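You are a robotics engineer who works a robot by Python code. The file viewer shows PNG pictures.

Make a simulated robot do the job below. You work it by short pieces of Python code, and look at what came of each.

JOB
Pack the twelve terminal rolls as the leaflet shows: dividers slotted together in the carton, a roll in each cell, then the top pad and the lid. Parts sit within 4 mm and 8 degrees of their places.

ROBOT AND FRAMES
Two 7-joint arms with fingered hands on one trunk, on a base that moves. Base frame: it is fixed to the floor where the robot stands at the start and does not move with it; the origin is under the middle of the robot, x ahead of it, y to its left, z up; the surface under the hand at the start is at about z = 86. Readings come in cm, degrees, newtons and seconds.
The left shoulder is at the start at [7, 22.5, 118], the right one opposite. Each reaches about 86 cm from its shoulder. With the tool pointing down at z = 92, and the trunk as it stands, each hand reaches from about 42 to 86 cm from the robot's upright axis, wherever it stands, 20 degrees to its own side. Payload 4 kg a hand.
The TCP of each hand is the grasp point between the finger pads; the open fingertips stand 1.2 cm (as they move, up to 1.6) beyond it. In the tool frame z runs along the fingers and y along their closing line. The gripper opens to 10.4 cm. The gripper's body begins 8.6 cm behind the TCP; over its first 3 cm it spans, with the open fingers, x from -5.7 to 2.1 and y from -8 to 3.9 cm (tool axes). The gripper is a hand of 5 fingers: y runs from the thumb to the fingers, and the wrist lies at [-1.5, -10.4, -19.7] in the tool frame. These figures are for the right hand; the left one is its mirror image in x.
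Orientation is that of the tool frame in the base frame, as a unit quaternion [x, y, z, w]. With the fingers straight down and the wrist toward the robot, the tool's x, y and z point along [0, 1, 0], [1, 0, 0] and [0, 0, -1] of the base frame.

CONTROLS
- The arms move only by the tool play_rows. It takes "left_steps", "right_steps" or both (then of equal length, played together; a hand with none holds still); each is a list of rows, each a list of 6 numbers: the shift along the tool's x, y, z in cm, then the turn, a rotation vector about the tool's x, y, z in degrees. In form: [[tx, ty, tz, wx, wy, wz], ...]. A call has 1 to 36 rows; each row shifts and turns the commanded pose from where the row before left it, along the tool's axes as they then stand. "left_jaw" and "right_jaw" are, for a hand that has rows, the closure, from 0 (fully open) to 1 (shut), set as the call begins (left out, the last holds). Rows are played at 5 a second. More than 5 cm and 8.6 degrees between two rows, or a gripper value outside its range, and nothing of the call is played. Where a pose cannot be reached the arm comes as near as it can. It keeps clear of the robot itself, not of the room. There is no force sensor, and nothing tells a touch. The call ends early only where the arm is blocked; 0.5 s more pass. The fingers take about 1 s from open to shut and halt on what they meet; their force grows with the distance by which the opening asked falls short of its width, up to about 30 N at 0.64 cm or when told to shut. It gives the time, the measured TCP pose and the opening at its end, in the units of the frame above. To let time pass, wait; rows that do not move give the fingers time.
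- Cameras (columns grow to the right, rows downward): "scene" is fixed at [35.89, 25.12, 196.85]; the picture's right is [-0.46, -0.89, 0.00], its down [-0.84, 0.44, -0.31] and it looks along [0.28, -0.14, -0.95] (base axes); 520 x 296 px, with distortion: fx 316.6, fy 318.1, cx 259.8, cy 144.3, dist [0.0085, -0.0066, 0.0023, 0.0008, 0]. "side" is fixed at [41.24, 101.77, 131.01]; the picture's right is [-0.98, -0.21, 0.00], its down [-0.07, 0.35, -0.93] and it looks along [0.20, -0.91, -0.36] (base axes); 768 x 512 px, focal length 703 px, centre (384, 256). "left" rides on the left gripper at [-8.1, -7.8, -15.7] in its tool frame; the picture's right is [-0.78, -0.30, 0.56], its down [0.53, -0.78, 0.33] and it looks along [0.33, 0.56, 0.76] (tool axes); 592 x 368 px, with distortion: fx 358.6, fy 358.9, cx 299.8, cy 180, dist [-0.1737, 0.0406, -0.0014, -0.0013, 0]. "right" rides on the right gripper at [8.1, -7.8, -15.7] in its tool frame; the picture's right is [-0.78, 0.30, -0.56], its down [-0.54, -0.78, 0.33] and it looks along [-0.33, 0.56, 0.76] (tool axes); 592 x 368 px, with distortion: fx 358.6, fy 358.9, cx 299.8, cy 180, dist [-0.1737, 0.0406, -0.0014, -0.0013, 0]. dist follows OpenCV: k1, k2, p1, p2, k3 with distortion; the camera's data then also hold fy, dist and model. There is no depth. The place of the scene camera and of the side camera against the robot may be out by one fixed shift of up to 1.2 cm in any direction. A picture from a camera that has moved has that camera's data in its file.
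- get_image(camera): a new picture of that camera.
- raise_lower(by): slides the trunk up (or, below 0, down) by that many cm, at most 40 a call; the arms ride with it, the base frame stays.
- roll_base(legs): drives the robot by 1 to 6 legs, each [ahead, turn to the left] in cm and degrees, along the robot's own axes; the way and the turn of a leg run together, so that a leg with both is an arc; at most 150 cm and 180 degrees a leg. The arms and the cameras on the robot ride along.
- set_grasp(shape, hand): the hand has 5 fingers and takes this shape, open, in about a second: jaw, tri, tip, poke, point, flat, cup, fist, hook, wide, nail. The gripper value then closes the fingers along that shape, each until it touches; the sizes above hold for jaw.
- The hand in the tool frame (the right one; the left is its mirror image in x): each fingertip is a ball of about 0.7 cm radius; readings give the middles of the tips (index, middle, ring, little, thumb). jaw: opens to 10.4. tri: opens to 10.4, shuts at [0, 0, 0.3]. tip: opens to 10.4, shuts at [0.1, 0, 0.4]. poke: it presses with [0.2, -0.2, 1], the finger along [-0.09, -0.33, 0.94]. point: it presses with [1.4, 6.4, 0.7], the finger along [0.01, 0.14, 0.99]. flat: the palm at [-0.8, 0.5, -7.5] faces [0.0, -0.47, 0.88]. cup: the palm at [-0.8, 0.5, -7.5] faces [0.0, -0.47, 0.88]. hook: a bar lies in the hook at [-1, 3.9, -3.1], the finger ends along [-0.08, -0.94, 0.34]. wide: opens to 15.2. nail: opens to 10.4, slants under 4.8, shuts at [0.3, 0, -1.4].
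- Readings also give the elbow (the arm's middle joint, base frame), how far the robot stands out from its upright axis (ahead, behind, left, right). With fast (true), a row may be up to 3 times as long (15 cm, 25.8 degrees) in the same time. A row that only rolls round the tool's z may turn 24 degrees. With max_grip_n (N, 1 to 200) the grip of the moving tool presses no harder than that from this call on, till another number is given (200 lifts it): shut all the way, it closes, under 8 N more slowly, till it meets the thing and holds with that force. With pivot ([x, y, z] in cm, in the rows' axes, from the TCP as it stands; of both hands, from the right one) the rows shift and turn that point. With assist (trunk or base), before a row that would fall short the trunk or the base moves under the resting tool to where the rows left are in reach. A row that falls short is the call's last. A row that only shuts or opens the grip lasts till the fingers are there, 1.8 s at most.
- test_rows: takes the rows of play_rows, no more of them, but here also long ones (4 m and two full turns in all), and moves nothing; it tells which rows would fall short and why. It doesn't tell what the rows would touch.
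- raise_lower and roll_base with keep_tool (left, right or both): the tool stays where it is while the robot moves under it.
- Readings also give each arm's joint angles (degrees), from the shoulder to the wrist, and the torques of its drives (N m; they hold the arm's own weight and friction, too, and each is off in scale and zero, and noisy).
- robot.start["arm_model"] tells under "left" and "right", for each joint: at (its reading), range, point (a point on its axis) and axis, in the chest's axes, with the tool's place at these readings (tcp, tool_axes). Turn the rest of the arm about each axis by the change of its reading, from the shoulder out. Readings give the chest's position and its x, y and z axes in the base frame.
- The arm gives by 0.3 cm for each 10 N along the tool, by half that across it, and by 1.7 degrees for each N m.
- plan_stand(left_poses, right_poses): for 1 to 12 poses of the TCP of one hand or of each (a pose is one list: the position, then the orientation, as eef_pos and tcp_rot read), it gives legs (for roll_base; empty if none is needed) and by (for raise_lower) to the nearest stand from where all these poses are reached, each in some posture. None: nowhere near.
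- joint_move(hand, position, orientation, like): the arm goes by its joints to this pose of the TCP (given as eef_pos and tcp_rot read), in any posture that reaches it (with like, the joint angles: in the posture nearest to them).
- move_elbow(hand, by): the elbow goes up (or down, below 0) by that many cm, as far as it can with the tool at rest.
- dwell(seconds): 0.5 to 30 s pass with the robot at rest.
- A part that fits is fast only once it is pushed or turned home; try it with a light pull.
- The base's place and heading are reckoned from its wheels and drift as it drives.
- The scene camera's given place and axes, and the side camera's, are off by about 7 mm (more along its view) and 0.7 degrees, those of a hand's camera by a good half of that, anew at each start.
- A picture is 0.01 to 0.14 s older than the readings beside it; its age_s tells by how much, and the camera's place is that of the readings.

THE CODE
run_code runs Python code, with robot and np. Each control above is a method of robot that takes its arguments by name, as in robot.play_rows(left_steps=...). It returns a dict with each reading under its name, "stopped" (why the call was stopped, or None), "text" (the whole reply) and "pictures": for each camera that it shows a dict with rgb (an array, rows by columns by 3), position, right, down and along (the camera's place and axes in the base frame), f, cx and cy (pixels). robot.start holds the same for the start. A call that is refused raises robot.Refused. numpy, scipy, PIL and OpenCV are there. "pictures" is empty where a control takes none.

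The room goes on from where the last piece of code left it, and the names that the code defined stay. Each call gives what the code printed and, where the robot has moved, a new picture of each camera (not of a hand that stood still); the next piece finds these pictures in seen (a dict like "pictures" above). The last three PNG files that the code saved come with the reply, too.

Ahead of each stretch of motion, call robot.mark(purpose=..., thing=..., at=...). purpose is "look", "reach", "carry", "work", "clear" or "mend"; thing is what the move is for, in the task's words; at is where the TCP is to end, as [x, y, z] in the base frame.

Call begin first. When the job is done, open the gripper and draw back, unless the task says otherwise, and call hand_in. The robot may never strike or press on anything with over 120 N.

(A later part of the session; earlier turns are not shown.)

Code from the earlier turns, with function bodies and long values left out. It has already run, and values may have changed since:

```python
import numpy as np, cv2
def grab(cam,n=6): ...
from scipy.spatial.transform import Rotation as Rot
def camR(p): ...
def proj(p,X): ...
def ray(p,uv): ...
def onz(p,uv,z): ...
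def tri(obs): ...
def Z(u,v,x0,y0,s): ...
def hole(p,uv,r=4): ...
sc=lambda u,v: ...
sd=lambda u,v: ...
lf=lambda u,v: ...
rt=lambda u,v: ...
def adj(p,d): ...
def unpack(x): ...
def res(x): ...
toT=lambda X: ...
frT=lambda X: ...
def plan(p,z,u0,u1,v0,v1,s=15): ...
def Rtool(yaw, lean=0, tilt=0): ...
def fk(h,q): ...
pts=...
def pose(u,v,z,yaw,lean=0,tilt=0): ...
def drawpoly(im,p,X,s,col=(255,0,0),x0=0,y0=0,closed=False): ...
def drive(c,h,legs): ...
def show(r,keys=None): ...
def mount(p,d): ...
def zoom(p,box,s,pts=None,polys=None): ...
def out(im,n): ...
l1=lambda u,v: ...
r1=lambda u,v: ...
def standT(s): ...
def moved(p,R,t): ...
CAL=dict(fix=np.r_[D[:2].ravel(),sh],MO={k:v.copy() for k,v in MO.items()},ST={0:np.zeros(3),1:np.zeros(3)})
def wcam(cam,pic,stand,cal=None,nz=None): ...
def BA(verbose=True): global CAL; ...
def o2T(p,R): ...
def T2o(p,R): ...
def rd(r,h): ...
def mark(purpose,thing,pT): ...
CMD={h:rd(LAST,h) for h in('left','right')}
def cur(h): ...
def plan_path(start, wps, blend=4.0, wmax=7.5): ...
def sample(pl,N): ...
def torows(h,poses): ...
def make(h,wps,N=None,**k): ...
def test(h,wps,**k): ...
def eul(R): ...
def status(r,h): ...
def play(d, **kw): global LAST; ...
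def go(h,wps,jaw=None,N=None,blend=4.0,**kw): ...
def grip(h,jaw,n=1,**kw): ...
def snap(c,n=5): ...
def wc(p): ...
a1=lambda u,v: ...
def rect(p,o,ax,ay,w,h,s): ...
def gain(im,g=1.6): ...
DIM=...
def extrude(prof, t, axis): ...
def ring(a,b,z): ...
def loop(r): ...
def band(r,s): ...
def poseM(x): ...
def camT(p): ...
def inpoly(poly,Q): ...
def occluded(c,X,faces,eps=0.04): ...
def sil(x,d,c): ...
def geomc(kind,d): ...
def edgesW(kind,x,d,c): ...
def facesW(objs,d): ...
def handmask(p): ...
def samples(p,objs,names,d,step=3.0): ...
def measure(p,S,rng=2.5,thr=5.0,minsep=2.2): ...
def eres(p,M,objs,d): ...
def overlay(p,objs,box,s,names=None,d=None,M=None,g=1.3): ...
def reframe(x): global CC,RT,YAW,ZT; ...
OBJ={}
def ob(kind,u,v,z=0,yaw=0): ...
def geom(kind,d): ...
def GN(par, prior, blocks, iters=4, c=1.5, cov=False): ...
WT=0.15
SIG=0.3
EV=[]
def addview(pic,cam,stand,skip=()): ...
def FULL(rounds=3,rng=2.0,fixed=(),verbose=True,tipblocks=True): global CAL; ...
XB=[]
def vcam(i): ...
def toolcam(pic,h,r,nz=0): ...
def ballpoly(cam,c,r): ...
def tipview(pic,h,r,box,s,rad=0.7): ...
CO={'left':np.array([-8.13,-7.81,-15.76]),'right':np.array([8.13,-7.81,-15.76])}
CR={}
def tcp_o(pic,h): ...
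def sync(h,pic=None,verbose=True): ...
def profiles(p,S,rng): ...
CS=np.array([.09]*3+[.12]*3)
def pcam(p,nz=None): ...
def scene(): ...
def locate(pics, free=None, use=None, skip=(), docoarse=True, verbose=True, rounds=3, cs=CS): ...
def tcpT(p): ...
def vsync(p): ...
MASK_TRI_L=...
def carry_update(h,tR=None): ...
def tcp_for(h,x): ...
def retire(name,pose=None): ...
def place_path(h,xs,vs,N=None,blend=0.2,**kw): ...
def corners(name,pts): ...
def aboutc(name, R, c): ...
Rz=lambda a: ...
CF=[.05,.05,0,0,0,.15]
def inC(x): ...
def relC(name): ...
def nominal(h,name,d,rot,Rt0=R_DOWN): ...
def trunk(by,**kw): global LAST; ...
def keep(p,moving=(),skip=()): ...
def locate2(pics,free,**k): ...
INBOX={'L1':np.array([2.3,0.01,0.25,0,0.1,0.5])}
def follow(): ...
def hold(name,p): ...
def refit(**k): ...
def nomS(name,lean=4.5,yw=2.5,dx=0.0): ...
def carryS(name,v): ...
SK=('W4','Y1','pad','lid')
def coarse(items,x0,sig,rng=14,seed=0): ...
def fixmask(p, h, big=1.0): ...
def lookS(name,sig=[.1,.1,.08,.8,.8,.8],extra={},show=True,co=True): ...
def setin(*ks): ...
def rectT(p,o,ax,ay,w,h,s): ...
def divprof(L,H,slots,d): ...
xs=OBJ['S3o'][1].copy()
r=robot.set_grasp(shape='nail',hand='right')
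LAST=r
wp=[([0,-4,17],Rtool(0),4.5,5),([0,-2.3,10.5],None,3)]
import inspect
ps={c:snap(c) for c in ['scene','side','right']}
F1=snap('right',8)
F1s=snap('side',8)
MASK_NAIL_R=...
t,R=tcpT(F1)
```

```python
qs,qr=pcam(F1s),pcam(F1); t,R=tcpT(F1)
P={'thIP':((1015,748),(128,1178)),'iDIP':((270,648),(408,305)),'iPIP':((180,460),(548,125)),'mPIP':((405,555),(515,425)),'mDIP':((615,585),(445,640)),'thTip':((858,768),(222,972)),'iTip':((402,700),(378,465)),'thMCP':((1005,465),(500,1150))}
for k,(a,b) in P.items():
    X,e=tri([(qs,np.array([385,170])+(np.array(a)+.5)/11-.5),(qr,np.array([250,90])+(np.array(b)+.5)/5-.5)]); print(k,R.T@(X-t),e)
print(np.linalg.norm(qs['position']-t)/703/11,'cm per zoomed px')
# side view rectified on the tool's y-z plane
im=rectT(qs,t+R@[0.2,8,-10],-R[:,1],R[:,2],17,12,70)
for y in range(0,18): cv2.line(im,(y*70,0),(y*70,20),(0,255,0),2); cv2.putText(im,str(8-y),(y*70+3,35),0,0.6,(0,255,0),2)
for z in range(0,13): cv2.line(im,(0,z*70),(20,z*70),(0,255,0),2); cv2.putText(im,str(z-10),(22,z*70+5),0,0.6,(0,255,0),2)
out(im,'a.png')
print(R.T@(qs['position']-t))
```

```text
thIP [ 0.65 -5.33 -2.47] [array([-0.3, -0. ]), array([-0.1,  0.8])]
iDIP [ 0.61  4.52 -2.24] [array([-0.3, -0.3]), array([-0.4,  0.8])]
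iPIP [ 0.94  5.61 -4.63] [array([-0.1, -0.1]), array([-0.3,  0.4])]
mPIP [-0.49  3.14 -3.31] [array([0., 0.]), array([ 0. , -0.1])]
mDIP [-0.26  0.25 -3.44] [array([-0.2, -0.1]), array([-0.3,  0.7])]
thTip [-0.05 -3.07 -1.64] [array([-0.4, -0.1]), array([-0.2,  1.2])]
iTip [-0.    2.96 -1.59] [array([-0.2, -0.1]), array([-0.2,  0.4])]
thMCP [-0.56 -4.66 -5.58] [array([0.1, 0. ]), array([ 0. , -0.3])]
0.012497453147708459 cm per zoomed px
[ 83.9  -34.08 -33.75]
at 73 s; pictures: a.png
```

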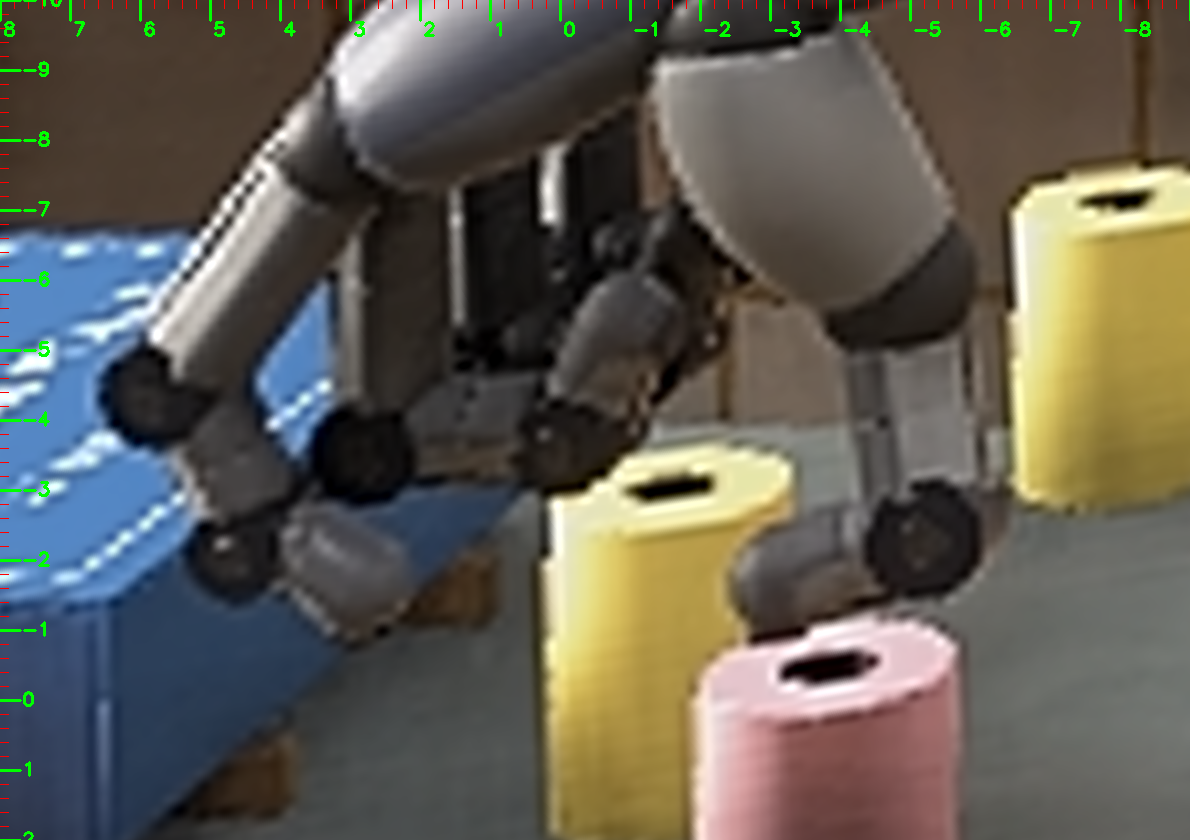

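```python
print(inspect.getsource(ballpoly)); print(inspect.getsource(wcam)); print(CAL['MO'])
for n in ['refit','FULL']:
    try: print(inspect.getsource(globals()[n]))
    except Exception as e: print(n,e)
tips=np.array(LAST['right_fingertips'])
ims=[]
for i,box in((0,(300,150,360,210)),(4,(265,255,325,315))):
    ims.append(gain(zoom(qr,box,11,polys=[ballpoly(qr,t+R@tips[i],0.7)]),1.2))
out(np.hstack(ims),'a.png')
out(zoom(qs,(400,215,485,255),16,polys=[ballpoly(qs,t+R@tips[i],0.7) for i in(0,4)]),'b.png')
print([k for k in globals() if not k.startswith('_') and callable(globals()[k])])
```

```text
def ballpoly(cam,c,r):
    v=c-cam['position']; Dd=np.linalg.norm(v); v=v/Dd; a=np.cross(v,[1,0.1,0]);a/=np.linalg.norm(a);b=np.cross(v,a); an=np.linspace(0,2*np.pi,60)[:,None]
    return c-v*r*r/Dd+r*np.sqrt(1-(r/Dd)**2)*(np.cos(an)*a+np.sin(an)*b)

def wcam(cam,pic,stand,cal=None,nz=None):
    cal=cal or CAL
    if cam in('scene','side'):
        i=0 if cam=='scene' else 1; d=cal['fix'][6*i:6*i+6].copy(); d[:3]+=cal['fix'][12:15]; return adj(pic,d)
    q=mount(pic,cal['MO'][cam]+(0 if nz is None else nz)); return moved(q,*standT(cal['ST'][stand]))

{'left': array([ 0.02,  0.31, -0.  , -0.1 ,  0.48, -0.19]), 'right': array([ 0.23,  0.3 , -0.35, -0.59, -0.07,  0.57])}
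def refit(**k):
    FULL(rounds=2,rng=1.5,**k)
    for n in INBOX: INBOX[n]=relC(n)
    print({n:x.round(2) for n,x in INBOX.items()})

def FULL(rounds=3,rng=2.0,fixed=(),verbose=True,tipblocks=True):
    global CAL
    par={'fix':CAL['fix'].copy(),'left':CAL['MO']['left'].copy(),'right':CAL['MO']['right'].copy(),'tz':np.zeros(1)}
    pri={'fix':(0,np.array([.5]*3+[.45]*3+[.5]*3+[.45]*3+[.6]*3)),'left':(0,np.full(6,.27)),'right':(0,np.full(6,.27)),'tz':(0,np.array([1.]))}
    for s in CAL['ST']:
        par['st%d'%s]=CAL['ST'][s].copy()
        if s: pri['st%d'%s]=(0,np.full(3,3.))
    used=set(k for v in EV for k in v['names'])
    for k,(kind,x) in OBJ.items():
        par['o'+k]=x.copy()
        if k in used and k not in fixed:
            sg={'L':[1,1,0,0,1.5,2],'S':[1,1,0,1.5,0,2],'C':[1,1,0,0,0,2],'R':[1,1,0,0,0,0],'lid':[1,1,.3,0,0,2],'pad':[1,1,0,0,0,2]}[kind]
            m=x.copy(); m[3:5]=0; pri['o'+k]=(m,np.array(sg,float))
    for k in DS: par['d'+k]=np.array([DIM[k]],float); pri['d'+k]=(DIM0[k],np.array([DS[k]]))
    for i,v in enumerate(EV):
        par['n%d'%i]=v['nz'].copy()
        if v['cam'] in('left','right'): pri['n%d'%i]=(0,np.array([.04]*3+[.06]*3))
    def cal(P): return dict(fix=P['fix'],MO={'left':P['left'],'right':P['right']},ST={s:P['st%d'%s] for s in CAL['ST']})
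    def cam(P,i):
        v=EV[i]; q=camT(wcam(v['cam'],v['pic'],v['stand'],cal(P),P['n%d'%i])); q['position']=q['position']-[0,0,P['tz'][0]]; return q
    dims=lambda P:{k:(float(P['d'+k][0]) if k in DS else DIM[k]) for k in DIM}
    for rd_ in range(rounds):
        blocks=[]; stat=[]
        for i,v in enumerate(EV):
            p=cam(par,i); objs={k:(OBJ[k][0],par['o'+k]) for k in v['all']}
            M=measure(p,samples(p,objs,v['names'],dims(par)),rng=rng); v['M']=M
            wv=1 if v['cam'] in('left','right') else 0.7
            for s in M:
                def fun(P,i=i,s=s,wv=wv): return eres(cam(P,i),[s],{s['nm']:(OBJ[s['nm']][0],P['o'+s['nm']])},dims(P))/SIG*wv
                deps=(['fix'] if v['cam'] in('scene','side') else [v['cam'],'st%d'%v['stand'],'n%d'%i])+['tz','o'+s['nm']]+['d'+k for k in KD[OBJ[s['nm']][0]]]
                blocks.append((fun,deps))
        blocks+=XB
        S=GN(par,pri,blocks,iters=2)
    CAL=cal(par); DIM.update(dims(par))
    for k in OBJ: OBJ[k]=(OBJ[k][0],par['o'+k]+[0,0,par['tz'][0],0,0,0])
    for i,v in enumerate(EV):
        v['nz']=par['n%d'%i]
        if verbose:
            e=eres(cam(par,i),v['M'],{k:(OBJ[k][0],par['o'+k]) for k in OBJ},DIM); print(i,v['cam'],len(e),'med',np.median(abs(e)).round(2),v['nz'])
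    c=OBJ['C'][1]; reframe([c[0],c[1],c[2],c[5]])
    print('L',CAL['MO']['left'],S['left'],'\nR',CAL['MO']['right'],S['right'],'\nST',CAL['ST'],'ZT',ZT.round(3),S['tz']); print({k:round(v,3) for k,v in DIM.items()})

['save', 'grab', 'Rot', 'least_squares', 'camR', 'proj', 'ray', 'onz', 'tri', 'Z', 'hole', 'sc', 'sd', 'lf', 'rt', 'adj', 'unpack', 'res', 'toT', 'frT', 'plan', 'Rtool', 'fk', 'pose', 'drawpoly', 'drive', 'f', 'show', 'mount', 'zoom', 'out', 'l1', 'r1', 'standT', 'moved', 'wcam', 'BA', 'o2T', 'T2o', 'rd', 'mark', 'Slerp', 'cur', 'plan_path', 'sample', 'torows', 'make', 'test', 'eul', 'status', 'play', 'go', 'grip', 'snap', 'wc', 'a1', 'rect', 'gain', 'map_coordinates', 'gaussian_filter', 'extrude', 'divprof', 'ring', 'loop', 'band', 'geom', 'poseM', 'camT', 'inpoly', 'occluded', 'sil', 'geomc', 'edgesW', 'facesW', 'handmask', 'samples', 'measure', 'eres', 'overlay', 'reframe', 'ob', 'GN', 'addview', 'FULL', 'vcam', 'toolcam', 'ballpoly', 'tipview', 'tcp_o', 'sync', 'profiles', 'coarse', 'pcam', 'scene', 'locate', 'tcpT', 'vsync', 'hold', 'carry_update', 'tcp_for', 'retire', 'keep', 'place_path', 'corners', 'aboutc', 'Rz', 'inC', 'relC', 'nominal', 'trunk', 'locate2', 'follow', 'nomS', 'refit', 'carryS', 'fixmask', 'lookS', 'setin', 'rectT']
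at 73 s; pictures: a.png, b.png
```

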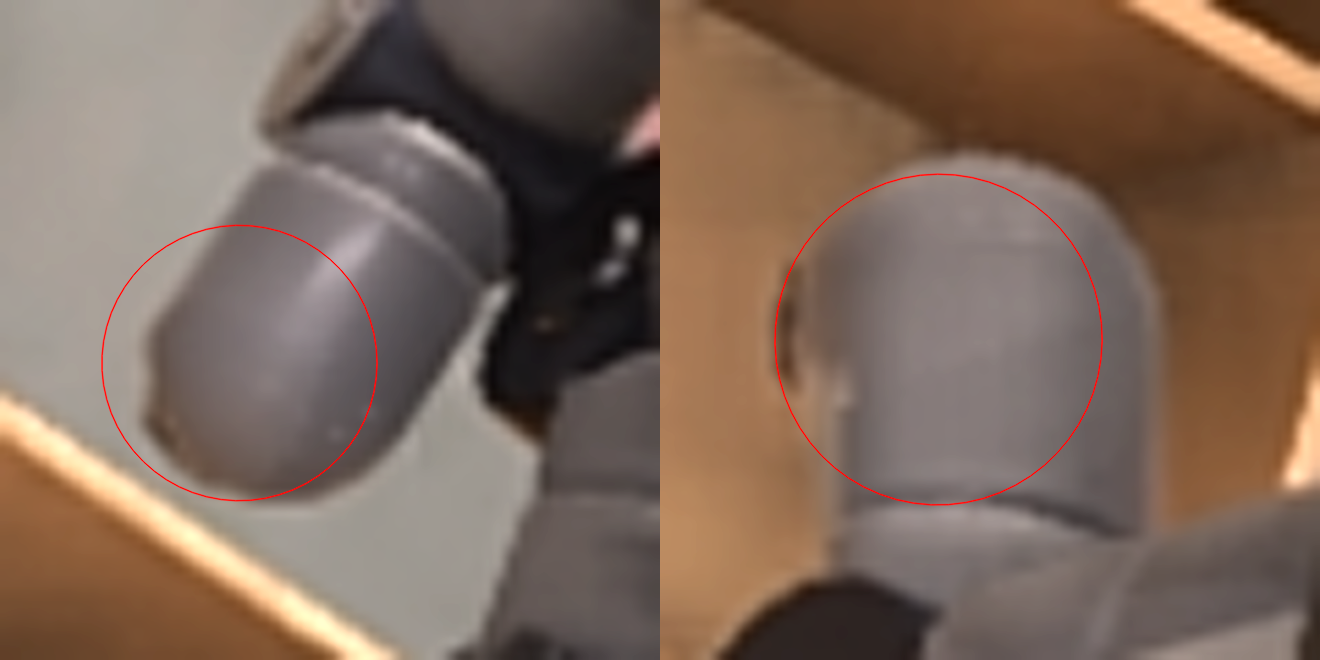

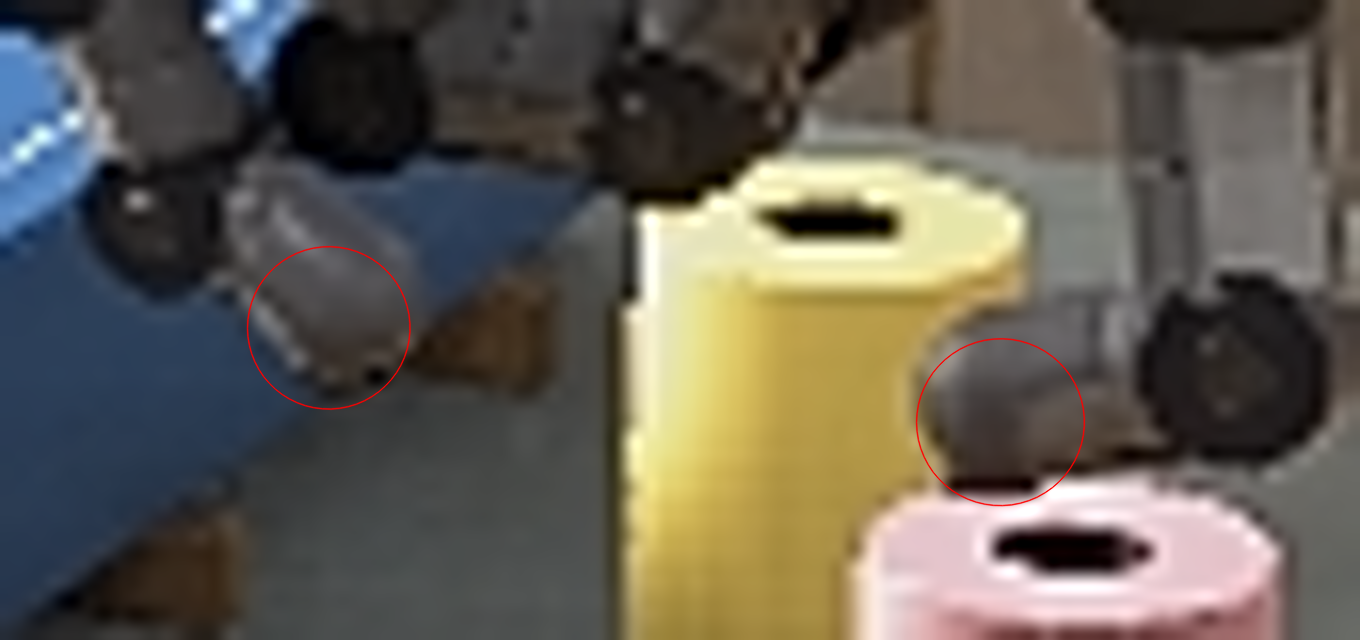

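```python
def tipblock(pic,h,r,i,uv,sig=0.5):
    tp=np.array(r[h+'_fingertips'])[i]; p,R=rd(r,h); uv=np.array(uv,float)
    return (lambda P:(proj(moved(mount(pic,P[h]),R.T,-R.T@p),tp)[0]-uv)/sig/np.sqrt(WT),[h])
print(WT,SIG)
r0=robot.play_rows.__self__ if False else LAST
print([k for k in LAST.keys()][:40])
XB.append(tipblock(F1,'right',LAST,0,np.array([300,150])+(np.array([278,374])+.5)/11-.5,0.7))
XB.append(tipblock(F1,'right',LAST,4,np.array([265,255])+(np.array([335,315])+.5)/11-.5,0.7))
P_={'right':CAL['MO']['right']}
print([b[0](P_)*0.7*np.sqrt(WT) for b in XB])
print(proj(qr,t+R@tips[0]),proj(toolcam(F1,'right',LAST),tips[0]))
```

```text
0.15 0.3
['stopped', 'text', 't', 'left_eef_pos', 'left_tcp_rot', 'left_gripper_width', 'left_shape', 'left_fingertips', 'left_joint angles', 'left_joint torques', 'left_elbow', 'right_eef_pos', 'right_tcp_rot', 'right_gripper_width', 'right_shape', 'right_fingertips', 'right_joint angles', 'right_joint torques', 'right_elbow', "right joints allow a turn about the tool's z of", 'trunk travel left (down, up)', 'robot x, y, heading', 'stands out', 'chest position', 'chest axes', 'pictures']
[array([-2.62, -1.59]), array([-3.85,  0.46])]
[[321.26 182.5 ]] [[322.2  181.95]]
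at 73 s; pictures: none, as the robot has not moved
```

```python
def tcam(pic,h,mo):
    q=dict(pic); q['position']=np.array(CO[h],float); q['right'],q['down'],q['along']=CR[h].T; return mount(q,mo)
print(proj(tcam(F1,'right',CAL['MO']['right']),tips[0]),CO,CR['right'])
def tipblock(pic,h,r,i,uv,sig=0.5):
    tp=np.array(r[h+'_fingertips'])[i]; uv=np.array(uv,float)
    return (lambda P:(proj(tcam(pic,h,P[h]),tp)[0]-uv)/sig/np.sqrt(WT),[h])
XB.clear()
XB.append(tipblock(F1,'right',LAST,0,np.array([300,150])+(np.array([278,374])+.5)/11-.5,0.7))
XB.append(tipblock(F1,'right',LAST,4,np.array([265,255])+(np.array([335,315])+.5)/11-.5,0.7))
print([v['names'] for v in EV[-3:]])
keep(F1,moving=('L2',),skip=('W4','Y1','pad','lid'))
refit()
print([b[0]({'right':CAL['MO']['right']})*0.7*np.sqrt(WT) for b in XB])
```

```text
[[321.26 182.5 ]] {'left': array([ -8.13,  -7.81, -15.76]), 'right': array([  8.13,  -7.81, -15.76])} [[-0.78 -0.53 -0.33]
 [ 0.3  -0.78  0.56]
 [-0.56  0.33  0.76]]
[['Coo', 'L1oo', 'L2o', 'S1', 'S2', 'S3o', 'W1', 'W2', 'W3', 'W4', 'Y1', 'P1', 'P2', 'P3', 'Y2', 'P4', 'Y3', 'Y4', 'lid', 'pad'], ['C', 'L1', 'L2', 'S1', 'S2', 'S3o', 'W1', 'W2', 'W3', 'W4', 'Y1', 'P1', 'P2', 'P3', 'Y2', 'P4', 'Y3', 'Y4', 'lid', 'pad'], ['C', 'L1', 'L2', 'S2', 'S3o', 'W1', 'W2', 'W3', 'P1', 'P2', 'P3', 'Y2', 'P4', 'Y3', 'Y4', 'lid']]
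0 scene 1364 med 0.17 [0. 0. 0. 0. 0. 0.]
1 side 1711 med 0.16 [0. 0. 0. 0. 0. 0.]
2 left 605 med 0.12 [-0.03  0.03 -0.01  0.   -0.05 -0.  ]
3 right 1324 med 0.13 [0.03 0.01 0.03 0.02 0.05 0.05]
4 left 780 med 0.1 [-0.03  0.05 -0.01 -0.07 -0.02  0.02]
5 right 1226 med 0.15 [ 0.    0.03 -0.09 -0.05  0.    0.03]
6 left 841 med 0.11 [ 0.01 -0.    0.03  0.02  0.01  0.06]
7 left 843 med 0.1 [-0.08 -0.08  0.01  0.03  0.01  0.03]
8 left 645 med 0.14 [-0.   -0.01 -0.04 -0.   -0.01 -0.08]
9 left 648 med 0.14 [ 0.02  0.1   0.05 -0.12  0.03  0.07]
10 left 847 med 0.11 [-0.02 -0.03 -0.01  0.05 -0.01 -0.04]
11 left 1045 med 0.11 [ 0.01 -0.06  0.05  0.07  0.01  0.  ]
12 left 949 med 0.14 [-0.02 -0.02  0.05 -0.01 -0.02 -0.03]
13 left 482 med 0.12 [ 0.06  0.01 -0.12  0.03  0.03 -0.01]
14 left 1129 med 0.1 [ 0.05 -0.   -0.04  0.03  0.01 -0.07]
15 left 1044 med 0.16 [ 0.03  0.02  0.04 -0.05  0.04  0.03]
16 right 1140 med 0.14 [-0.02 -0.05  0.06  0.01 -0.06 -0.06]
L [ 0.08  0.33  0.05 -0.13  0.47 -0.22] [0.07 0.04 0.08 0.04 0.03 0.04] 
R [ 0.2   0.18 -0.19 -0.68 -0.2   0.42] [0.07 0.05 0.09 0.06 0.05 0.06] 
ST {0: array([0., 0., 0.]), 1: array([0.  , 0.42, 0.37])} ZT 86.995 [0.1]
{'Ll': 17.848, 'Ls': 13.284, 'H': 3.756, 't': 0.295, 'pitch': 4.57, 'sw': 0.402, 'ch': 0.14, 'cu': 13.973, 'cv': 18.517, 'cH': 4.217, 'cw': 0.265, 'cf': 0.245, 'rR': 2.005, 'rH': 5.621, 'rh': 0.756, 'lu': 14.57, 'lv': 19.093, 'lH': 4.461, 'pu': 12.796, 'pv': 17.463, 'pt': 0.221}
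{'L1': array([2.28, 0.02, 0.25, 0.  , 0.37, 0.58]), 'L2': array([-2.46, -0.34,  0.4 ,  0.21, -0.21,  0.09])}
[array([-2.04,  0.67]), array([-4.08,  5.01])]
at 73 s; pictures: none, as the robot has not moved
```

```python
retire('L2',pose=('L',np.array([-2.12,0.04,0.25,0,0,0.])))
INBOX['L2']=np.array([-2.37,0.03,0.4,0.22,-90,-0.01]); follow()
def tipblock(pic,h,r,i,uv,sig=0.5,rep=16):
    tp=np.array(r[h+'_fingertips'])[i]; uv=np.array(uv,float)
    return (lambda P:np.tile((proj(tcam(pic,h,P[h]),tp)[0]-uv)/sig/np.sqrt(WT*rep*4),rep*4),[h])
XB.clear()
XB.append(tipblock(F1,'right',LAST,0,np.array([300,150])+(np.array([278,374])+.5)/11-.5,0.7))
XB.append(tipblock(F1,'right',LAST,4,np.array([265,255])+(np.array([335,315])+.5)/11-.5,0.7))
refit()
print([b[0]({'right':CAL['MO']['right']})[:2]*0.7*np.sqrt(WT*64) for b in XB],{k:OBJ[k][1] for k in OBJ if k.startswith('L')})
```

```text
0 scene 1363 med 0.17 [0. 0. 0. 0. 0. 0.]
1 side 1708 med 0.16 [0. 0. 0. 0. 0. 0.]
2 left 603 med 0.12 [-0.04  0.04 -0.01 -0.   -0.05  0.  ]
3 right 1325 med 0.13 [0.04 0.   0.03 0.02 0.06 0.05]
4 left 781 med 0.1 [-0.03  0.05 -0.01 -0.07 -0.02  0.02]
5 right 1226 med 0.15 [ 0.02  0.03 -0.09 -0.04  0.02  0.03]
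6 left 841 med 0.11 [ 0.   -0.01  0.04  0.02 -0.    0.06]
7 left 841 med 0.1 [-0.09 -0.09  0.02  0.03  0.    0.03]
8 left 644 med 0.14 [-0.01 -0.   -0.03 -0.01 -0.01 -0.08]
9 left 646 med 0.14 [ 0.02  0.1   0.05 -0.12  0.03  0.08]
10 left 846 med 0.11 [-0.   -0.03 -0.03  0.05 -0.   -0.04]
11 left 1041 med 0.1 [ 0.02 -0.06  0.04  0.08  0.02  0.  ]
12 left 942 med 0.14 [-0.03 -0.01  0.06 -0.01 -0.03 -0.03]
13 left 481 med 0.12 [ 0.05  0.01 -0.12  0.03  0.03 -0.01]
14 left 1268 med 0.1 [ 0.05  0.01 -0.04  0.03  0.   -0.06]
15 left 1044 med 0.16 [ 0.05 -0.01  0.03 -0.04  0.06  0.02]
16 right 1141 med 0.14 [ 0.   -0.07  0.09  0.02 -0.05 -0.06]
L [ 0.14  0.41  0.12 -0.11  0.48 -0.19] [0.05 0.03 0.05 0.04 0.03 0.04] 
R [ 0.06  0.28 -0.16 -0.68 -0.18  0.46] [0.03 0.04 0.07 0.06 0.05 0.06] 
ST {0: array([0., 0., 0.]), 1: array([-0.02,  0.41,  0.37])} ZT 86.886 [0.07]
{'Ll': 17.846, 'Ls': 13.282, 'H': 3.755, 't': 0.295, 'pitch': 4.57, 'sw': 0.4, 'ch': 0.14, 'cu': 13.971, 'cv': 18.514, 'cH': 4.215, 'cw': 0.265, 'cf': 0.244, 'rR': 2.005, 'rH': 5.62, 'rh': 0.755, 'lu': 14.572, 'lv': 19.095, 'lH': 4.457, 'pu': 12.807, 'pv': 17.466, 'pt': 0.218}
{'L1': array([2.28, 0.02, 0.25, 0.  , 0.35, 0.57]), 'L2': array([ -2.3 ,   0.02,   0.4 ,   0.25, -90.  ,   0.02])}
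[array([ 0.3 , -1.06]), array([-1.25,  3.25])] {'L1': array([2.28, 0.02, 0.25, 0.  , 0.35, 0.57]), 'L2': array([ -2.3 ,   0.02,   0.4 ,   0.25, -90.  ,   0.02]), 'L1o': array([-1.01, 27.15,  0.  ,  0.  ,  0.16, -0.01]), 'L2o': array([-5.52, 27.15,  0.  , -0.  ,  0.16, -0.01]), 'L1oo': array([ 2.29,  0.13,  0.25, -0.  ,  0.34,  0.56]), 'L2oo': array([-2.11, -0.  ,  0.25, -0.  ,  0.3 , -0.05])}
at 73 s; pictures: none, as the robot has not moved
```

```python
pl=snap('left',8); tl=np.array(LAST['left_fingertips']); print(tl)
ims=[]
for mo in (np.array([0.02,0.31,0,-0.1,0.48,-0.19]),CAL['MO']['left']):
    c=tcam(pl,'left',mo); ims.append(gain(zoom(c,(250,185,340,285),8,polys=[ballpoly(c,tl[i],0.7) for i in(0,1,4)]),1.6))
out(np.hstack(ims),'a.png')
c=tcam(F1,'right',CAL['MO']['right'])
out(np.hstack([gain(zoom(c,box,11,polys=[ballpoly(c,tips[i],0.7)]),1.2) for i,box in((0,(300,150,360,210)),(4,(265,255,325,315)))]),'b.png')
```

```text
[[-0.8   1.7   0.36]
 [ 0.89  1.72  0.41]
 [ 2.49 -0.71 -5.61]
 [ 3.55 -0.76 -6.13]
 [ 0.02 -1.86  0.31]]
at 73 s; pictures: a.png, b.png
```

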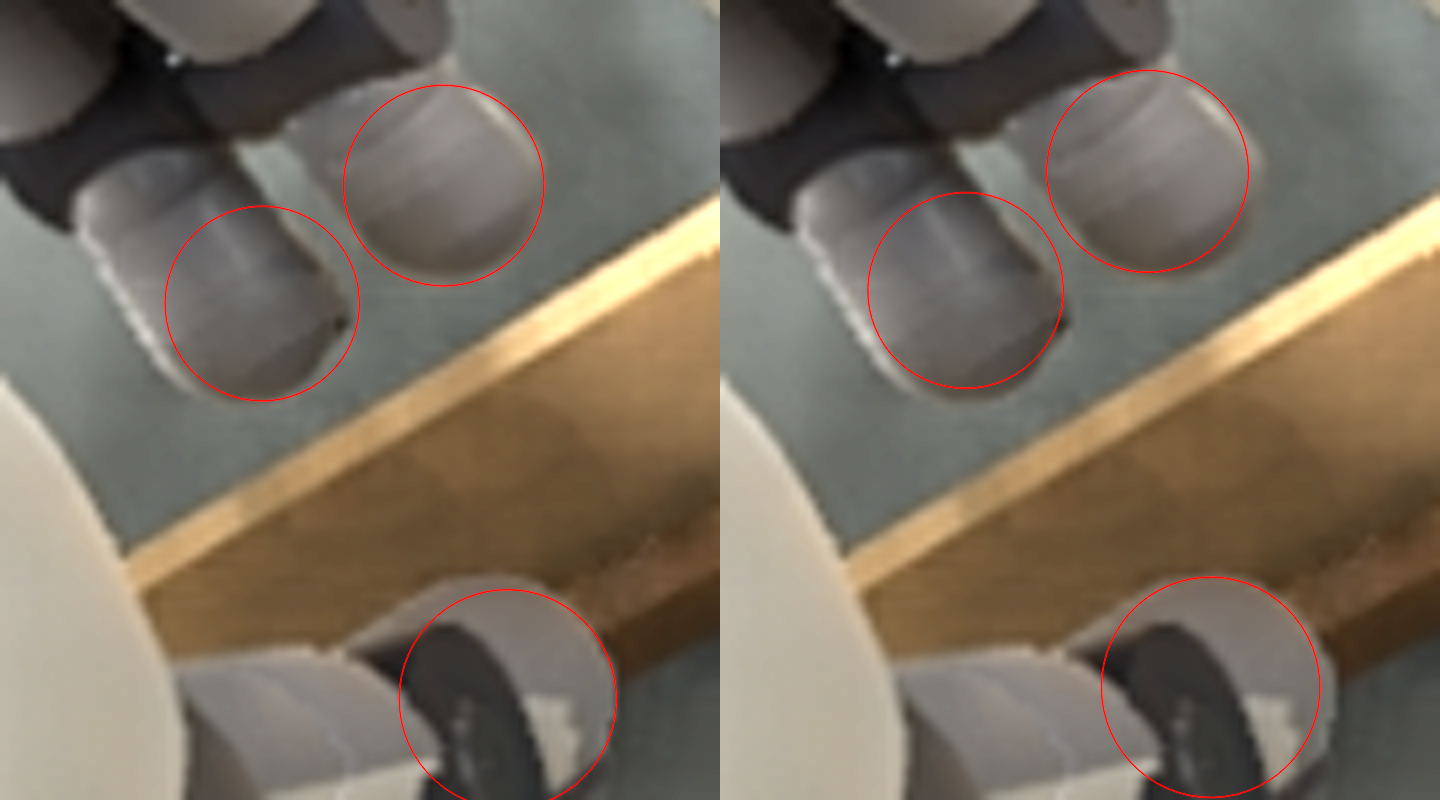

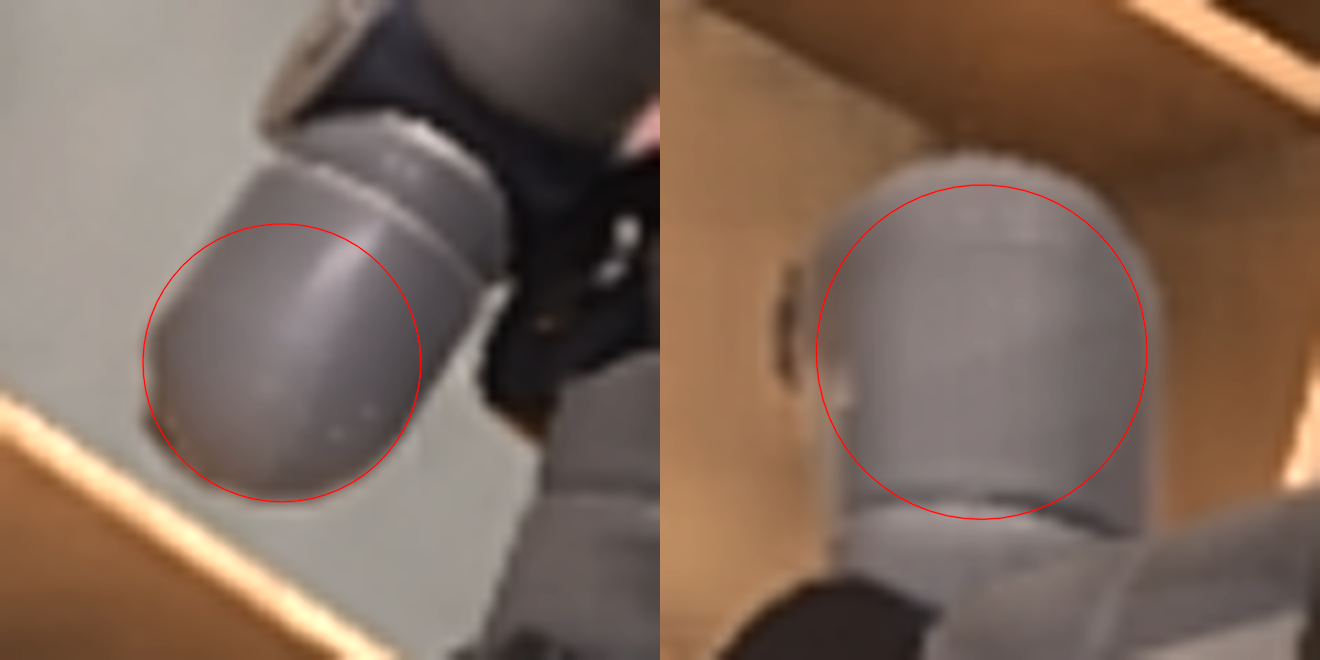

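```python
XB.pop(); XB.append(tipblock(F1,'right',LAST,4,np.array([265,255])+(np.array([332,322])+.5)/11-.5,1.2))
for i,c in((0,(440,180)),(1,(245,303)),(4,(502,686))): XB.append(tipblock(pl,'left',LAST,i,np.array([250,185])+(np.array(c)+.5)/8-.5,0.9))
refit()
print([b[0](CAL['MO'])[:2].round(2) for b in XB])
F1.pop('nz'); locate2([F1,F1s],free={'C':CF,'L2':[.2,.1,0,0,0,0.5]},skip=SK); setin('L2'); vsync(F1); print(relC('L1'),relC('L2'))
pl['mask']=MASK_TRI_L; locate2([pl],free={},skip=SK); vsync(pl); print(OBJ['S3'][1])
print(DIM)
```

```text
0 scene 1363 med 0.17 [0. 0. 0. 0. 0. 0.]
1 side 1706 med 0.16 [0. 0. 0. 0. 0. 0.]
2 left 603 med 0.12 [-0.03  0.04 -0.01 -0.01 -0.05  0.  ]
3 right 1325 med 0.13 [0.04 0.   0.03 0.02 0.06 0.05]
4 left 781 med 0.1 [-0.02  0.05 -0.01 -0.07 -0.02  0.02]
5 right 1226 med 0.15 [ 0.02  0.03 -0.09 -0.05  0.02  0.03]
6 left 841 med 0.11 [ 0.01 -0.01  0.03  0.02  0.    0.06]
7 left 841 med 0.1 [-0.08 -0.09  0.01  0.04  0.01  0.03]
8 left 644 med 0.14 [-0.01  0.   -0.04 -0.01 -0.01 -0.08]
9 left 646 med 0.14 [ 0.02  0.11  0.05 -0.13  0.03  0.07]
10 left 846 med 0.11 [-0.01 -0.02 -0.02  0.05 -0.01 -0.04]
11 left 1041 med 0.1 [ 0.02 -0.06  0.05  0.07  0.01  0.  ]
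12 left 944 med 0.14 [-0.02 -0.01  0.06 -0.01 -0.03 -0.03]
13 left 480 med 0.12 [ 0.06  0.   -0.12  0.03  0.03 -0.01]
14 left 1266 med 0.1 [ 0.05  0.01 -0.04  0.03  0.   -0.07]
15 left 1044 med 0.16 [ 0.05  0.01  0.03 -0.05  0.05  0.03]
16 right 1140 med 0.13 [ 0.   -0.07  0.08  0.02 -0.05 -0.06]
L [ 0.09  0.37  0.09 -0.11  0.48 -0.19] [0.03 0.03 0.04 0.04 0.03 0.04] 
R [ 0.1   0.23 -0.17 -0.69 -0.19  0.46] [0.03 0.03 0.05 0.06 0.05 0.05] 
ST {0: array([0., 0., 0.]), 1: array([-0.02,  0.42,  0.37])} ZT 86.952 [0.04]
{'Ll': 17.841, 'Ls': 13.278, 'H': 3.755, 't': 0.295, 'pitch': 4.569, 'sw': 0.4, 'ch': 0.14, 'cu': 13.967, 'cv': 18.509, 'cH': 4.214, 'cw': 0.264, 'cf': 0.244, 'rR': 2.004, 'rH': 5.618, 'rh': 0.755, 'lu': 14.565, 'lv': 19.087, 'lH': 4.456, 'pu': 12.8, 'pv': 17.458, 'pt': 0.22}
{'L1': array([2.27, 0.02, 0.25, 0.  , 0.34, 0.57]), 'L2': array([ -2.33,   0.01,   0.4 ,   0.25, -90.  ,   0.02])}
[array([-0.17, -0.11]), array([-0.47,  0.92]), array([-0.28, -0.16]), array([ 0.31, -0.36]), array([-0.21,  0.25])]
right nz [ 0.03 -0.07  0.09  0.04 -0.09 -0.1 ] {'C': (684, 0.11), 'L1': (300, 0.09), 'L2': (306, 0.22), 'W2': (75, 0.17), 'W3': (135, 0.2), 'P1': (119, 0.52)}
side nz [0. 0. 0. 0. 0. 0.] {'C': (95, 0.36), 'L2': (21, 0.28)}
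  C [ 0.01 -0.01  0.    0.    0.    0.08] +- [0.   0.01 0.   0.   0.   0.04]
  L2 [ -2.39  -0.01   0.4    0.25 -90.    -0.21] +- [0.01 0.01 0.   0.   0.   0.08]
seen TCP [-0.13 -2.27 10.37] [-0.22  0.19 -0.06] minus cmd [-0.17  0.05 -0.24] [-0.22  0.19 -0.01]
[2.27 0.02 0.25 0.   0.34 0.49] [ -2.39   0.01   0.4    0.19 -90.    -0.27]
left nz [-0.06  0.03 -0.1  -0.09  0.09 -0.01] {'C': (69, 0.43), 'S2': (223, 0.11), 'S3': (89, 0.74), 'W2': (162, 0.15), 'W3': (157, 0.2), 'P1': (145, 0.17), 'P2': (32, 0.11)}
seen TCP [11.96 22.02  3.5 ] [  1.52  -4.65 -89.18] minus cmd [-0.03  0.01  0.06] [ 0.06 -0.01 -0.03]
[12.1  22.1   0.    0.    0.    0.04]
{'Ll': 17.841280943543826, 'Ls': 13.278369362163085, 'H': 3.755088046699779, 't': 0.294587155677751, 'pitch': 4.569272324941581, 'sw': 0.40026550120335536, 'ch': 0.14, 'cu': 13.966661430804667, 'cv': 18.50948642758431, 'cH': 4.213741836320275, 'cw': 0.26446474406291454, 'cf': 0.24391028871258214, 'rR': 2.004118017980353, 'rH': 5.618471303413962, 'rh': 0.7552532653755721, 'lu': 14.56542458799602, 'lv': 19.087169461672744, 'lH': 4.456493624380471, 'pu': 12.800213308559645, 'pv': 17.457831305885364, 'pt': 0.2204648793818275}
at 73 s; pictures: none, as the robot has not moved
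```

```python
def both(wl,wr,jl=None,jr=None,N=None,run=True,**kw):
    n=N or max(len(make('left',wl)[0]),len(make('right',wr)[0]))
    rl,pl_=make('left',wl,N=n); rr,pr_=make('right',wr,N=n)
    t=robot.test_rows(left_steps=rl[:36],right_steps=rr[:36])
    if 'every row' not in t['text']: raise RuntimeError(t['text'])
    if not run: print(n,'rows ok',t['text'][:200]); return pl_,pr_
    for i in range(0,n,36): r=play({'left':(rl[i:i+36],pl_[i:i+36],jl),'right':(rr[i:i+36],pr_[i:i+36],jr)},**kw)
    return r
nominal('left','L1',[-2.28,-0.42,3.2],[0,4.5,1.5])
pg,Rg=tcp_for('left',np.r_[OBJ['L1'][1][:3],0,0,0.3]); print(pg,eul(Rg))
p0,R0=cur('left')
wl=[(p0+[0,0,2.0],None,1.5,1.0),(p0+[-0.5,-1,6.5],None,3,2.0),(pg+[0,1.0,6.5],Rg,4.5,2.5),(pg+[0,0,2.4],None,1.5)]
wr=[(np.array([-4,-18,12.]),Rtool(88),4.5)]
a,b=both(wl,wr,run=False)
def pts(h,p,R):
    sx=1 if h=='right' else -1
    return np.array([p+R@np.array(c) for c in [(0,0,0),(0,5,-3),(0,-5,-4),(-3*sx,1,-7),(-1.5*sx,-3,-12),(-1.5*sx,-10.4,-19.7),(8.1*sx,-7.8,-15.7),(4*sx,-9,-18)]])
for (p,R),(q,Q) in zip(a,b):
    d=np.linalg.norm(pts('left',p,R)[:,None]-pts('right',q,Q)[None],axis=2); print(p.round(1),q.round(1),d.min().round(1))
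```

```text
[2.49 2.29 3.48] [ 0.06 -4.5  -1.2 ]
Traceback (most recent call last):
  File "code68", line 14, in <module>
    a,b=both(wl,wr,run=False)
        ~~~~^^^^^^^^^^^^^^^^^
  File "code68", line 5, in both
    if 'every row' not in t['text']: raise RuntimeError(t['text'])
                                     ^^^^^^^^^^^^^^^^^^^^^^^^^^^^^
RuntimeError: right hand would fall short: row 18 (row 18: joint 3, 7 at its end (1 is at the shoulder); short by 0.7 cm and 3.0 degrees; another posture of the arm reaches the last pose; with assist the robot looks for a place from which the rows are in reach)
left fingertips at the last pose, as now bent (base frame): [[58.3, 13.7, 92.6], [58.8, 15.4, 92.6], [56.5, 17.7, 98.4], [56.6, 18.8, 99.0], [55.2, 15.5, 92.4]]
right fingertips at the last pose, as now bent (base frame): [[46.2, 0.0, 100.4], [46.1, -3.5, 103.7], [47.6, -4.3, 104.6], [48.7, -4.9, 105.3], [44.4, -5.9, 100.4]]
at 73 s; pictures: scene, side
```

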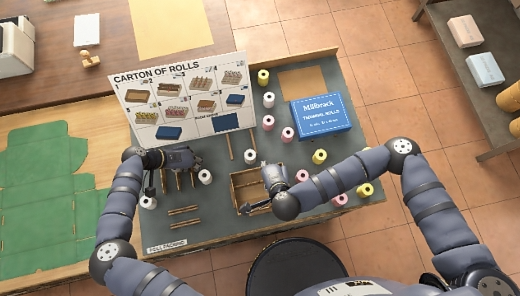

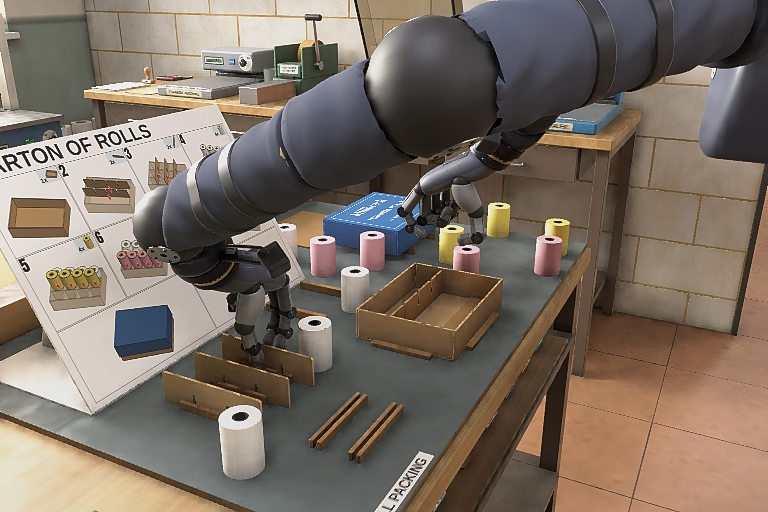

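```python
print(robot.start['arm_model']['right']); print(LAST['right_joint angles'],LAST['left_joint angles'])
def testlong(h,poses,full=False):
    rows=torows(h,poses); t=robot.test_rows(**{h+'_steps':rows}); s=t['text'].split('\n')[0]; print(s if not full else t['text']); return t
def Rv(a): return Rot.from_euler('y',a,degrees=True).as_matrix()
def Ru(a): return Rot.from_euler('x',a,degrees=True).as_matrix()
A=np.array
for park in [(A([-2,-18,12.]),Rtool(60)),(A([0,-18,12.]),Rtool(80))]:
    t=testlong('right',[park,(A([-4,0,8.]),Rtool(85)),(A([-4,0,1.3]),Rtool(85)),(A([0,0,1.3]),Rtool(85)),(A([0,0,7.]),Rtool(85)),(A([0,-1.5,7.]),Rtool(0)),(A([0,-1.5,-0.5]),Rtool(0)),(A([0,-1.5,7.]),Ru(-12)@Rtool(0)),(A([4,-14,12.]),Rv(45)@Rtool(0)),(A([4,-1.5,14.]),Rv(45)@Rtool(0))])
print({k:v for k,v in t.items() if k not in('text','pictures')})
```

```text
{'at': [99.1, 22.33, -62.29, 98.44, -114.29, 108.33, -114.21], 'range': [[-66.0, 170.0], [-23.0, 147.0], [-147.0, 147.0], [2.0, 144.0], [-164.0, 164.0], [-115.0, 115.0], [-172.0, 172.0]], 'point': [[6.98, -15.52, 0.01], [6.98, -22.52, 0.0], [16.02, -26.28, 1.45], [37.64, -33.42, 5.86], [40.72, -25.34, 11.12], [43.29, -7.09, 21.35], [46.6, -7.09, 16.96]], 'axis': [[0.0, -1.0, -0.0001], [0.1584, 0.0001, -0.9874], [0.9133, -0.38, 0.1465], [-0.3147, -0.4303, 0.8461], [0.1216, 0.8657, 0.4855], [-0.7286, 0.41, -0.5487], [0.6017, 0.0003, -0.7988]], 'slides': [False, False, False, False, False, False, False], 'tcp': [53.73, -5.59, 1.63], 'tool_axes': [[-0.0002, 1.0, 0.0002], [1.0, 0.0002, -0.0002], [-0.0002, 0.0002, -1.0]]}
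[73.7, 2.2, -101.3, 104.9, -144.6, 92.8, -75.2] [71.1, 53.6, -101.1, 59.9, 141.1, -62.0, -104.6]
every row is in reach
right hand would fall short: row 1, 2 (row 1: joint 7 at its end (1 is at the shoulder); short by 1.2 cm and 6.0 degrees; another posture of the arm reaches the last pose; with assist the robot looks for a place from which the rows are in reach)
{'stopped': None, 'right hand would fall short': 'row 1, 2 (row 1: joint 7 at its end (1 is at the shoulder); short by 1.2 cm and 6.0 degrees; another posture of the arm reaches the last pose; with assist the robot looks for a place from which the rows are in reach)', 'right fingertips at the last pose, as now bent (base frame)': [[60.3, 10.3, 99.9], [60.1, 9.4, 104.7], [60.0, 7.7, 105.5], [60.1, 6.5, 106.1], [56.2, 11.4, 104.3]]}
at 73 s; pictures: scene, side
```

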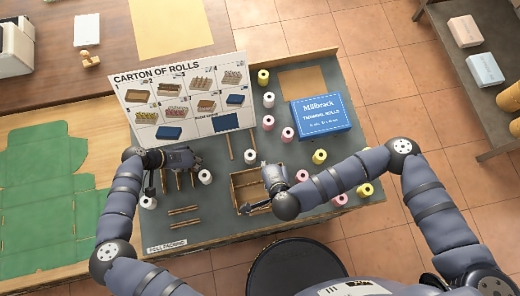

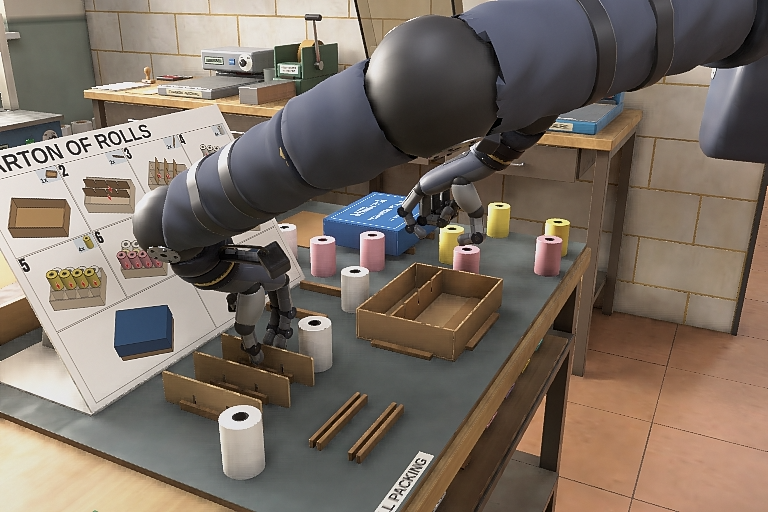

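```python
wr=[(np.array([-2,-18,12.]),Rtool(60),4.5)]
a,b=both(wl,wr,run=False)
def pts(h,p,R):
    sx=1 if h=='right' else -1
    return np.array([p+R@np.array(c) for c in [(0,0,0),(0,5,-3),(0,-5,-4),(-3*sx,1,-7),(-1.5*sx,-3,-12),(-1.5*sx,-10.4,-19.7),(8.1*sx,-7.8,-15.7),(4*sx,-9,-18)]])
def mind(a,b): return [float(np.linalg.norm(pts('left',p,R)[:,None]-pts('right',q,Q)[None],axis=2).min().round(1)) for (p,R),(q,Q) in zip(a,b)]
print(mind(a,b)); print([p.round(1).tolist() for p,R in a])
if min(mind(a,b))>9:
    mark('mend','long divider',pg)
    both(wl,wr,jl=0.8,jr=0.3)
    print(LAST['right_fingertips'])
```

```text
20 rows ok every row is in reach
left fingertips at the last pose, as now bent (base frame): [[58.3, 13.7, 92.6], [58.8, 15.4, 92.6], [56.5, 17.7, 98.4], [56.6, 18.8, 99.0], [55.2, 15.5, 92.4]]
right fingertips 
[21.6, 21.4, 20.9, 20.2, 19.8, 19.3, 18.8, 18.5, 18.2, 17.9, 17.7, 17.6, 17.5, 16.9, 16.2, 15.3, 14.6, 13.6, 12.7, 12.3]
[[12.0, 22.0, 4.4], [11.9, 21.9, 5.9], [11.6, 21.4, 8.3], [11.1, 20.3, 9.8], [10.5, 19.1, 10.0], [9.7, 17.6, 10.0], [9.0, 16.2, 10.0], [8.3, 14.7, 10.0], [7.5, 13.3, 10.0], [6.8, 11.8, 10.0], [6.1, 10.3, 10.0], [5.3, 8.9, 10.0], [4.6, 7.4, 10.0], [3.8, 6.0, 10.0], [3.2, 4.7, 9.9], [2.9, 4.0, 9.6], [2.7, 3.4, 9.2], [2.5, 2.8, 7.9], [2.5, 2.4, 6.5], [2.5, 2.3, 5.9]]
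left t 77.9 at [2.55 2.08 5.93] rot [ 0.14 -4.56 -1.1 ] err [ 0.06 -0.21  0.05] [ 0.08 -0.06  0.11] w 2.15 elbow [-12.  33.  34.] q [66.6, 47.2, -103.9, 125.8, 15.1, -76.5, 96.6]  
right t 77.9 at [ -1.85 -18.11  12.04] rot [ 0.19 -0.17 59.86] err [ 0.15 -0.11  0.04] [ 0.24  0.08 -0.14] w 7.17 elbow [-13. -56.  44.] q [95.0, 42.7, -119.8, 124.1, -125.7, 33.0, -142.9]  
[[0.02, 4.25, 0.41], [-0.77, -0.36, -4.72], [-2.51, -0.74, -5.48], [-3.66, -0.88, -6.19], [0.07, -4.37, 0.29]]
at 78 s; pictures: scene, right, left, side
```

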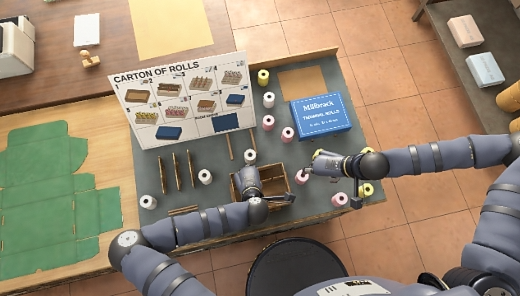

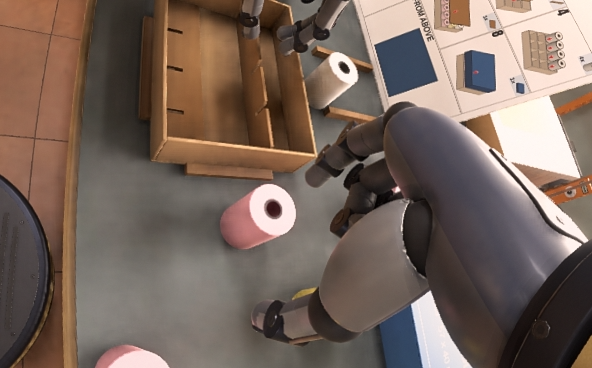

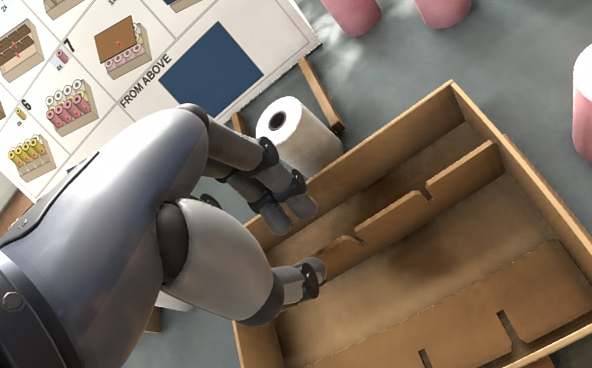

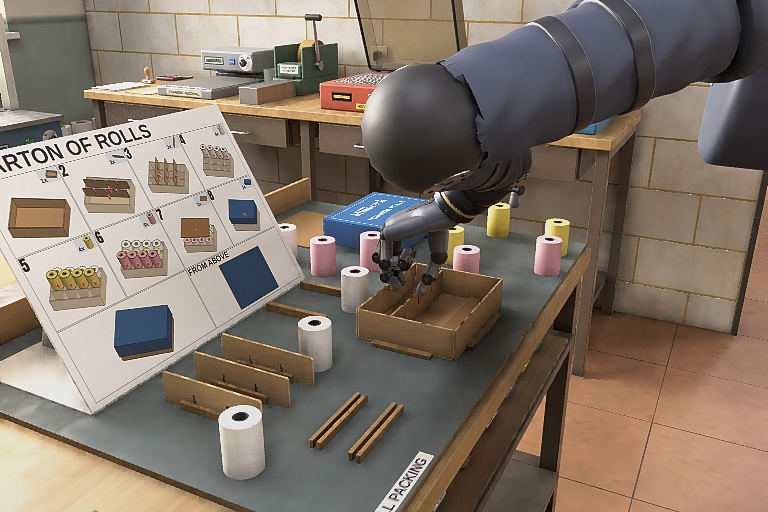

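```python
G1=snap('left',6); G1r=snap('right',6); G1['mask']=MASK_TRI_L
MASK_TIPOPEN_R=[[(300,178),(318,145),(345,120),(395,95),(450,115),(530,190),(592,238),(592,368),(375,368),(360,345),(300,352),(245,332),(247,298),(285,295),(318,280),(330,235),(326,215),(340,185),(318,192)]]
G1r['mask']=MASK_TIPOPEN_R+[[(232,0),(355,0),(335,40),(295,62),(275,50),(240,45)]]
locate2([G1,G1r],free={'C':CF,'L1':[.1,.1,0,0,.5,.5],'L2':[.1,.1,0,0,0,.5]},skip=SK); setin('L1','L2'); print(INBOX); vsync(G1); vsync(G1r)
out(overlay(pcam(G1),scene(),(0,0,592,368),2.2),'a.png'); out(overlay(pcam(G1r),scene(),(0,0,592,368),2.2),'b.png')
```

```text
left nz [-0.03 -0.16 -0.07  0.1   0.08 -0.06] {'C': (498, 0.11), 'L1': (275, 0.09), 'L2': (216, 0.14), 'S3': (5, 0.6), 'W2': (17, 0.08), 'W3': (129, 0.18), 'P1': (41, 0.16), 'P2': (30, 0.13), 'P3': (48, 0.13)}
right nz [-0.07  0.03 -0.04 -0.07  0.09 -0.05] {'C': (319, 0.13), 'L1': (127, 0.1), 'L2': (40, 0.15), 'W3': (131, 0.14), 'P3': (138, 0.17), 'P4': (31, 0.18)}
  C [-0.04  0.01  0.    0.    0.   -0.01] +- [0.01 0.01 0.   0.   0.   0.04]
  L1 [2.22 0.07 0.25 0.   0.34 0.49] +- [0.01 0.01 0.   0.   0.12 0.06]
  L2 [ -2.46   0.03   0.4    0.25 -90.    -0.33] +- [0.01 0.01 0.   0.   0.   0.08]
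{'L1': array([2.26, 0.06, 0.25, 0.  , 0.34, 0.5 ]), 'L2': array([ -2.42,   0.02,   0.4 ,   0.26, -90.  ,  -0.33])}
seen TCP [2.53 2.17 5.89] [ 0.04 -4.61 -1.21] minus cmd [ 0.04 -0.12  0.01] [-0.03 -0.11 -0.01]
seen TCP [ -2.06 -18.11  12.09] [ 0.15 -0.21 59.78] minus cmd [-0.06 -0.11  0.09] [ 0.25  0.02 -0.22]
at 78 s; pictures: a.png, b.png
```

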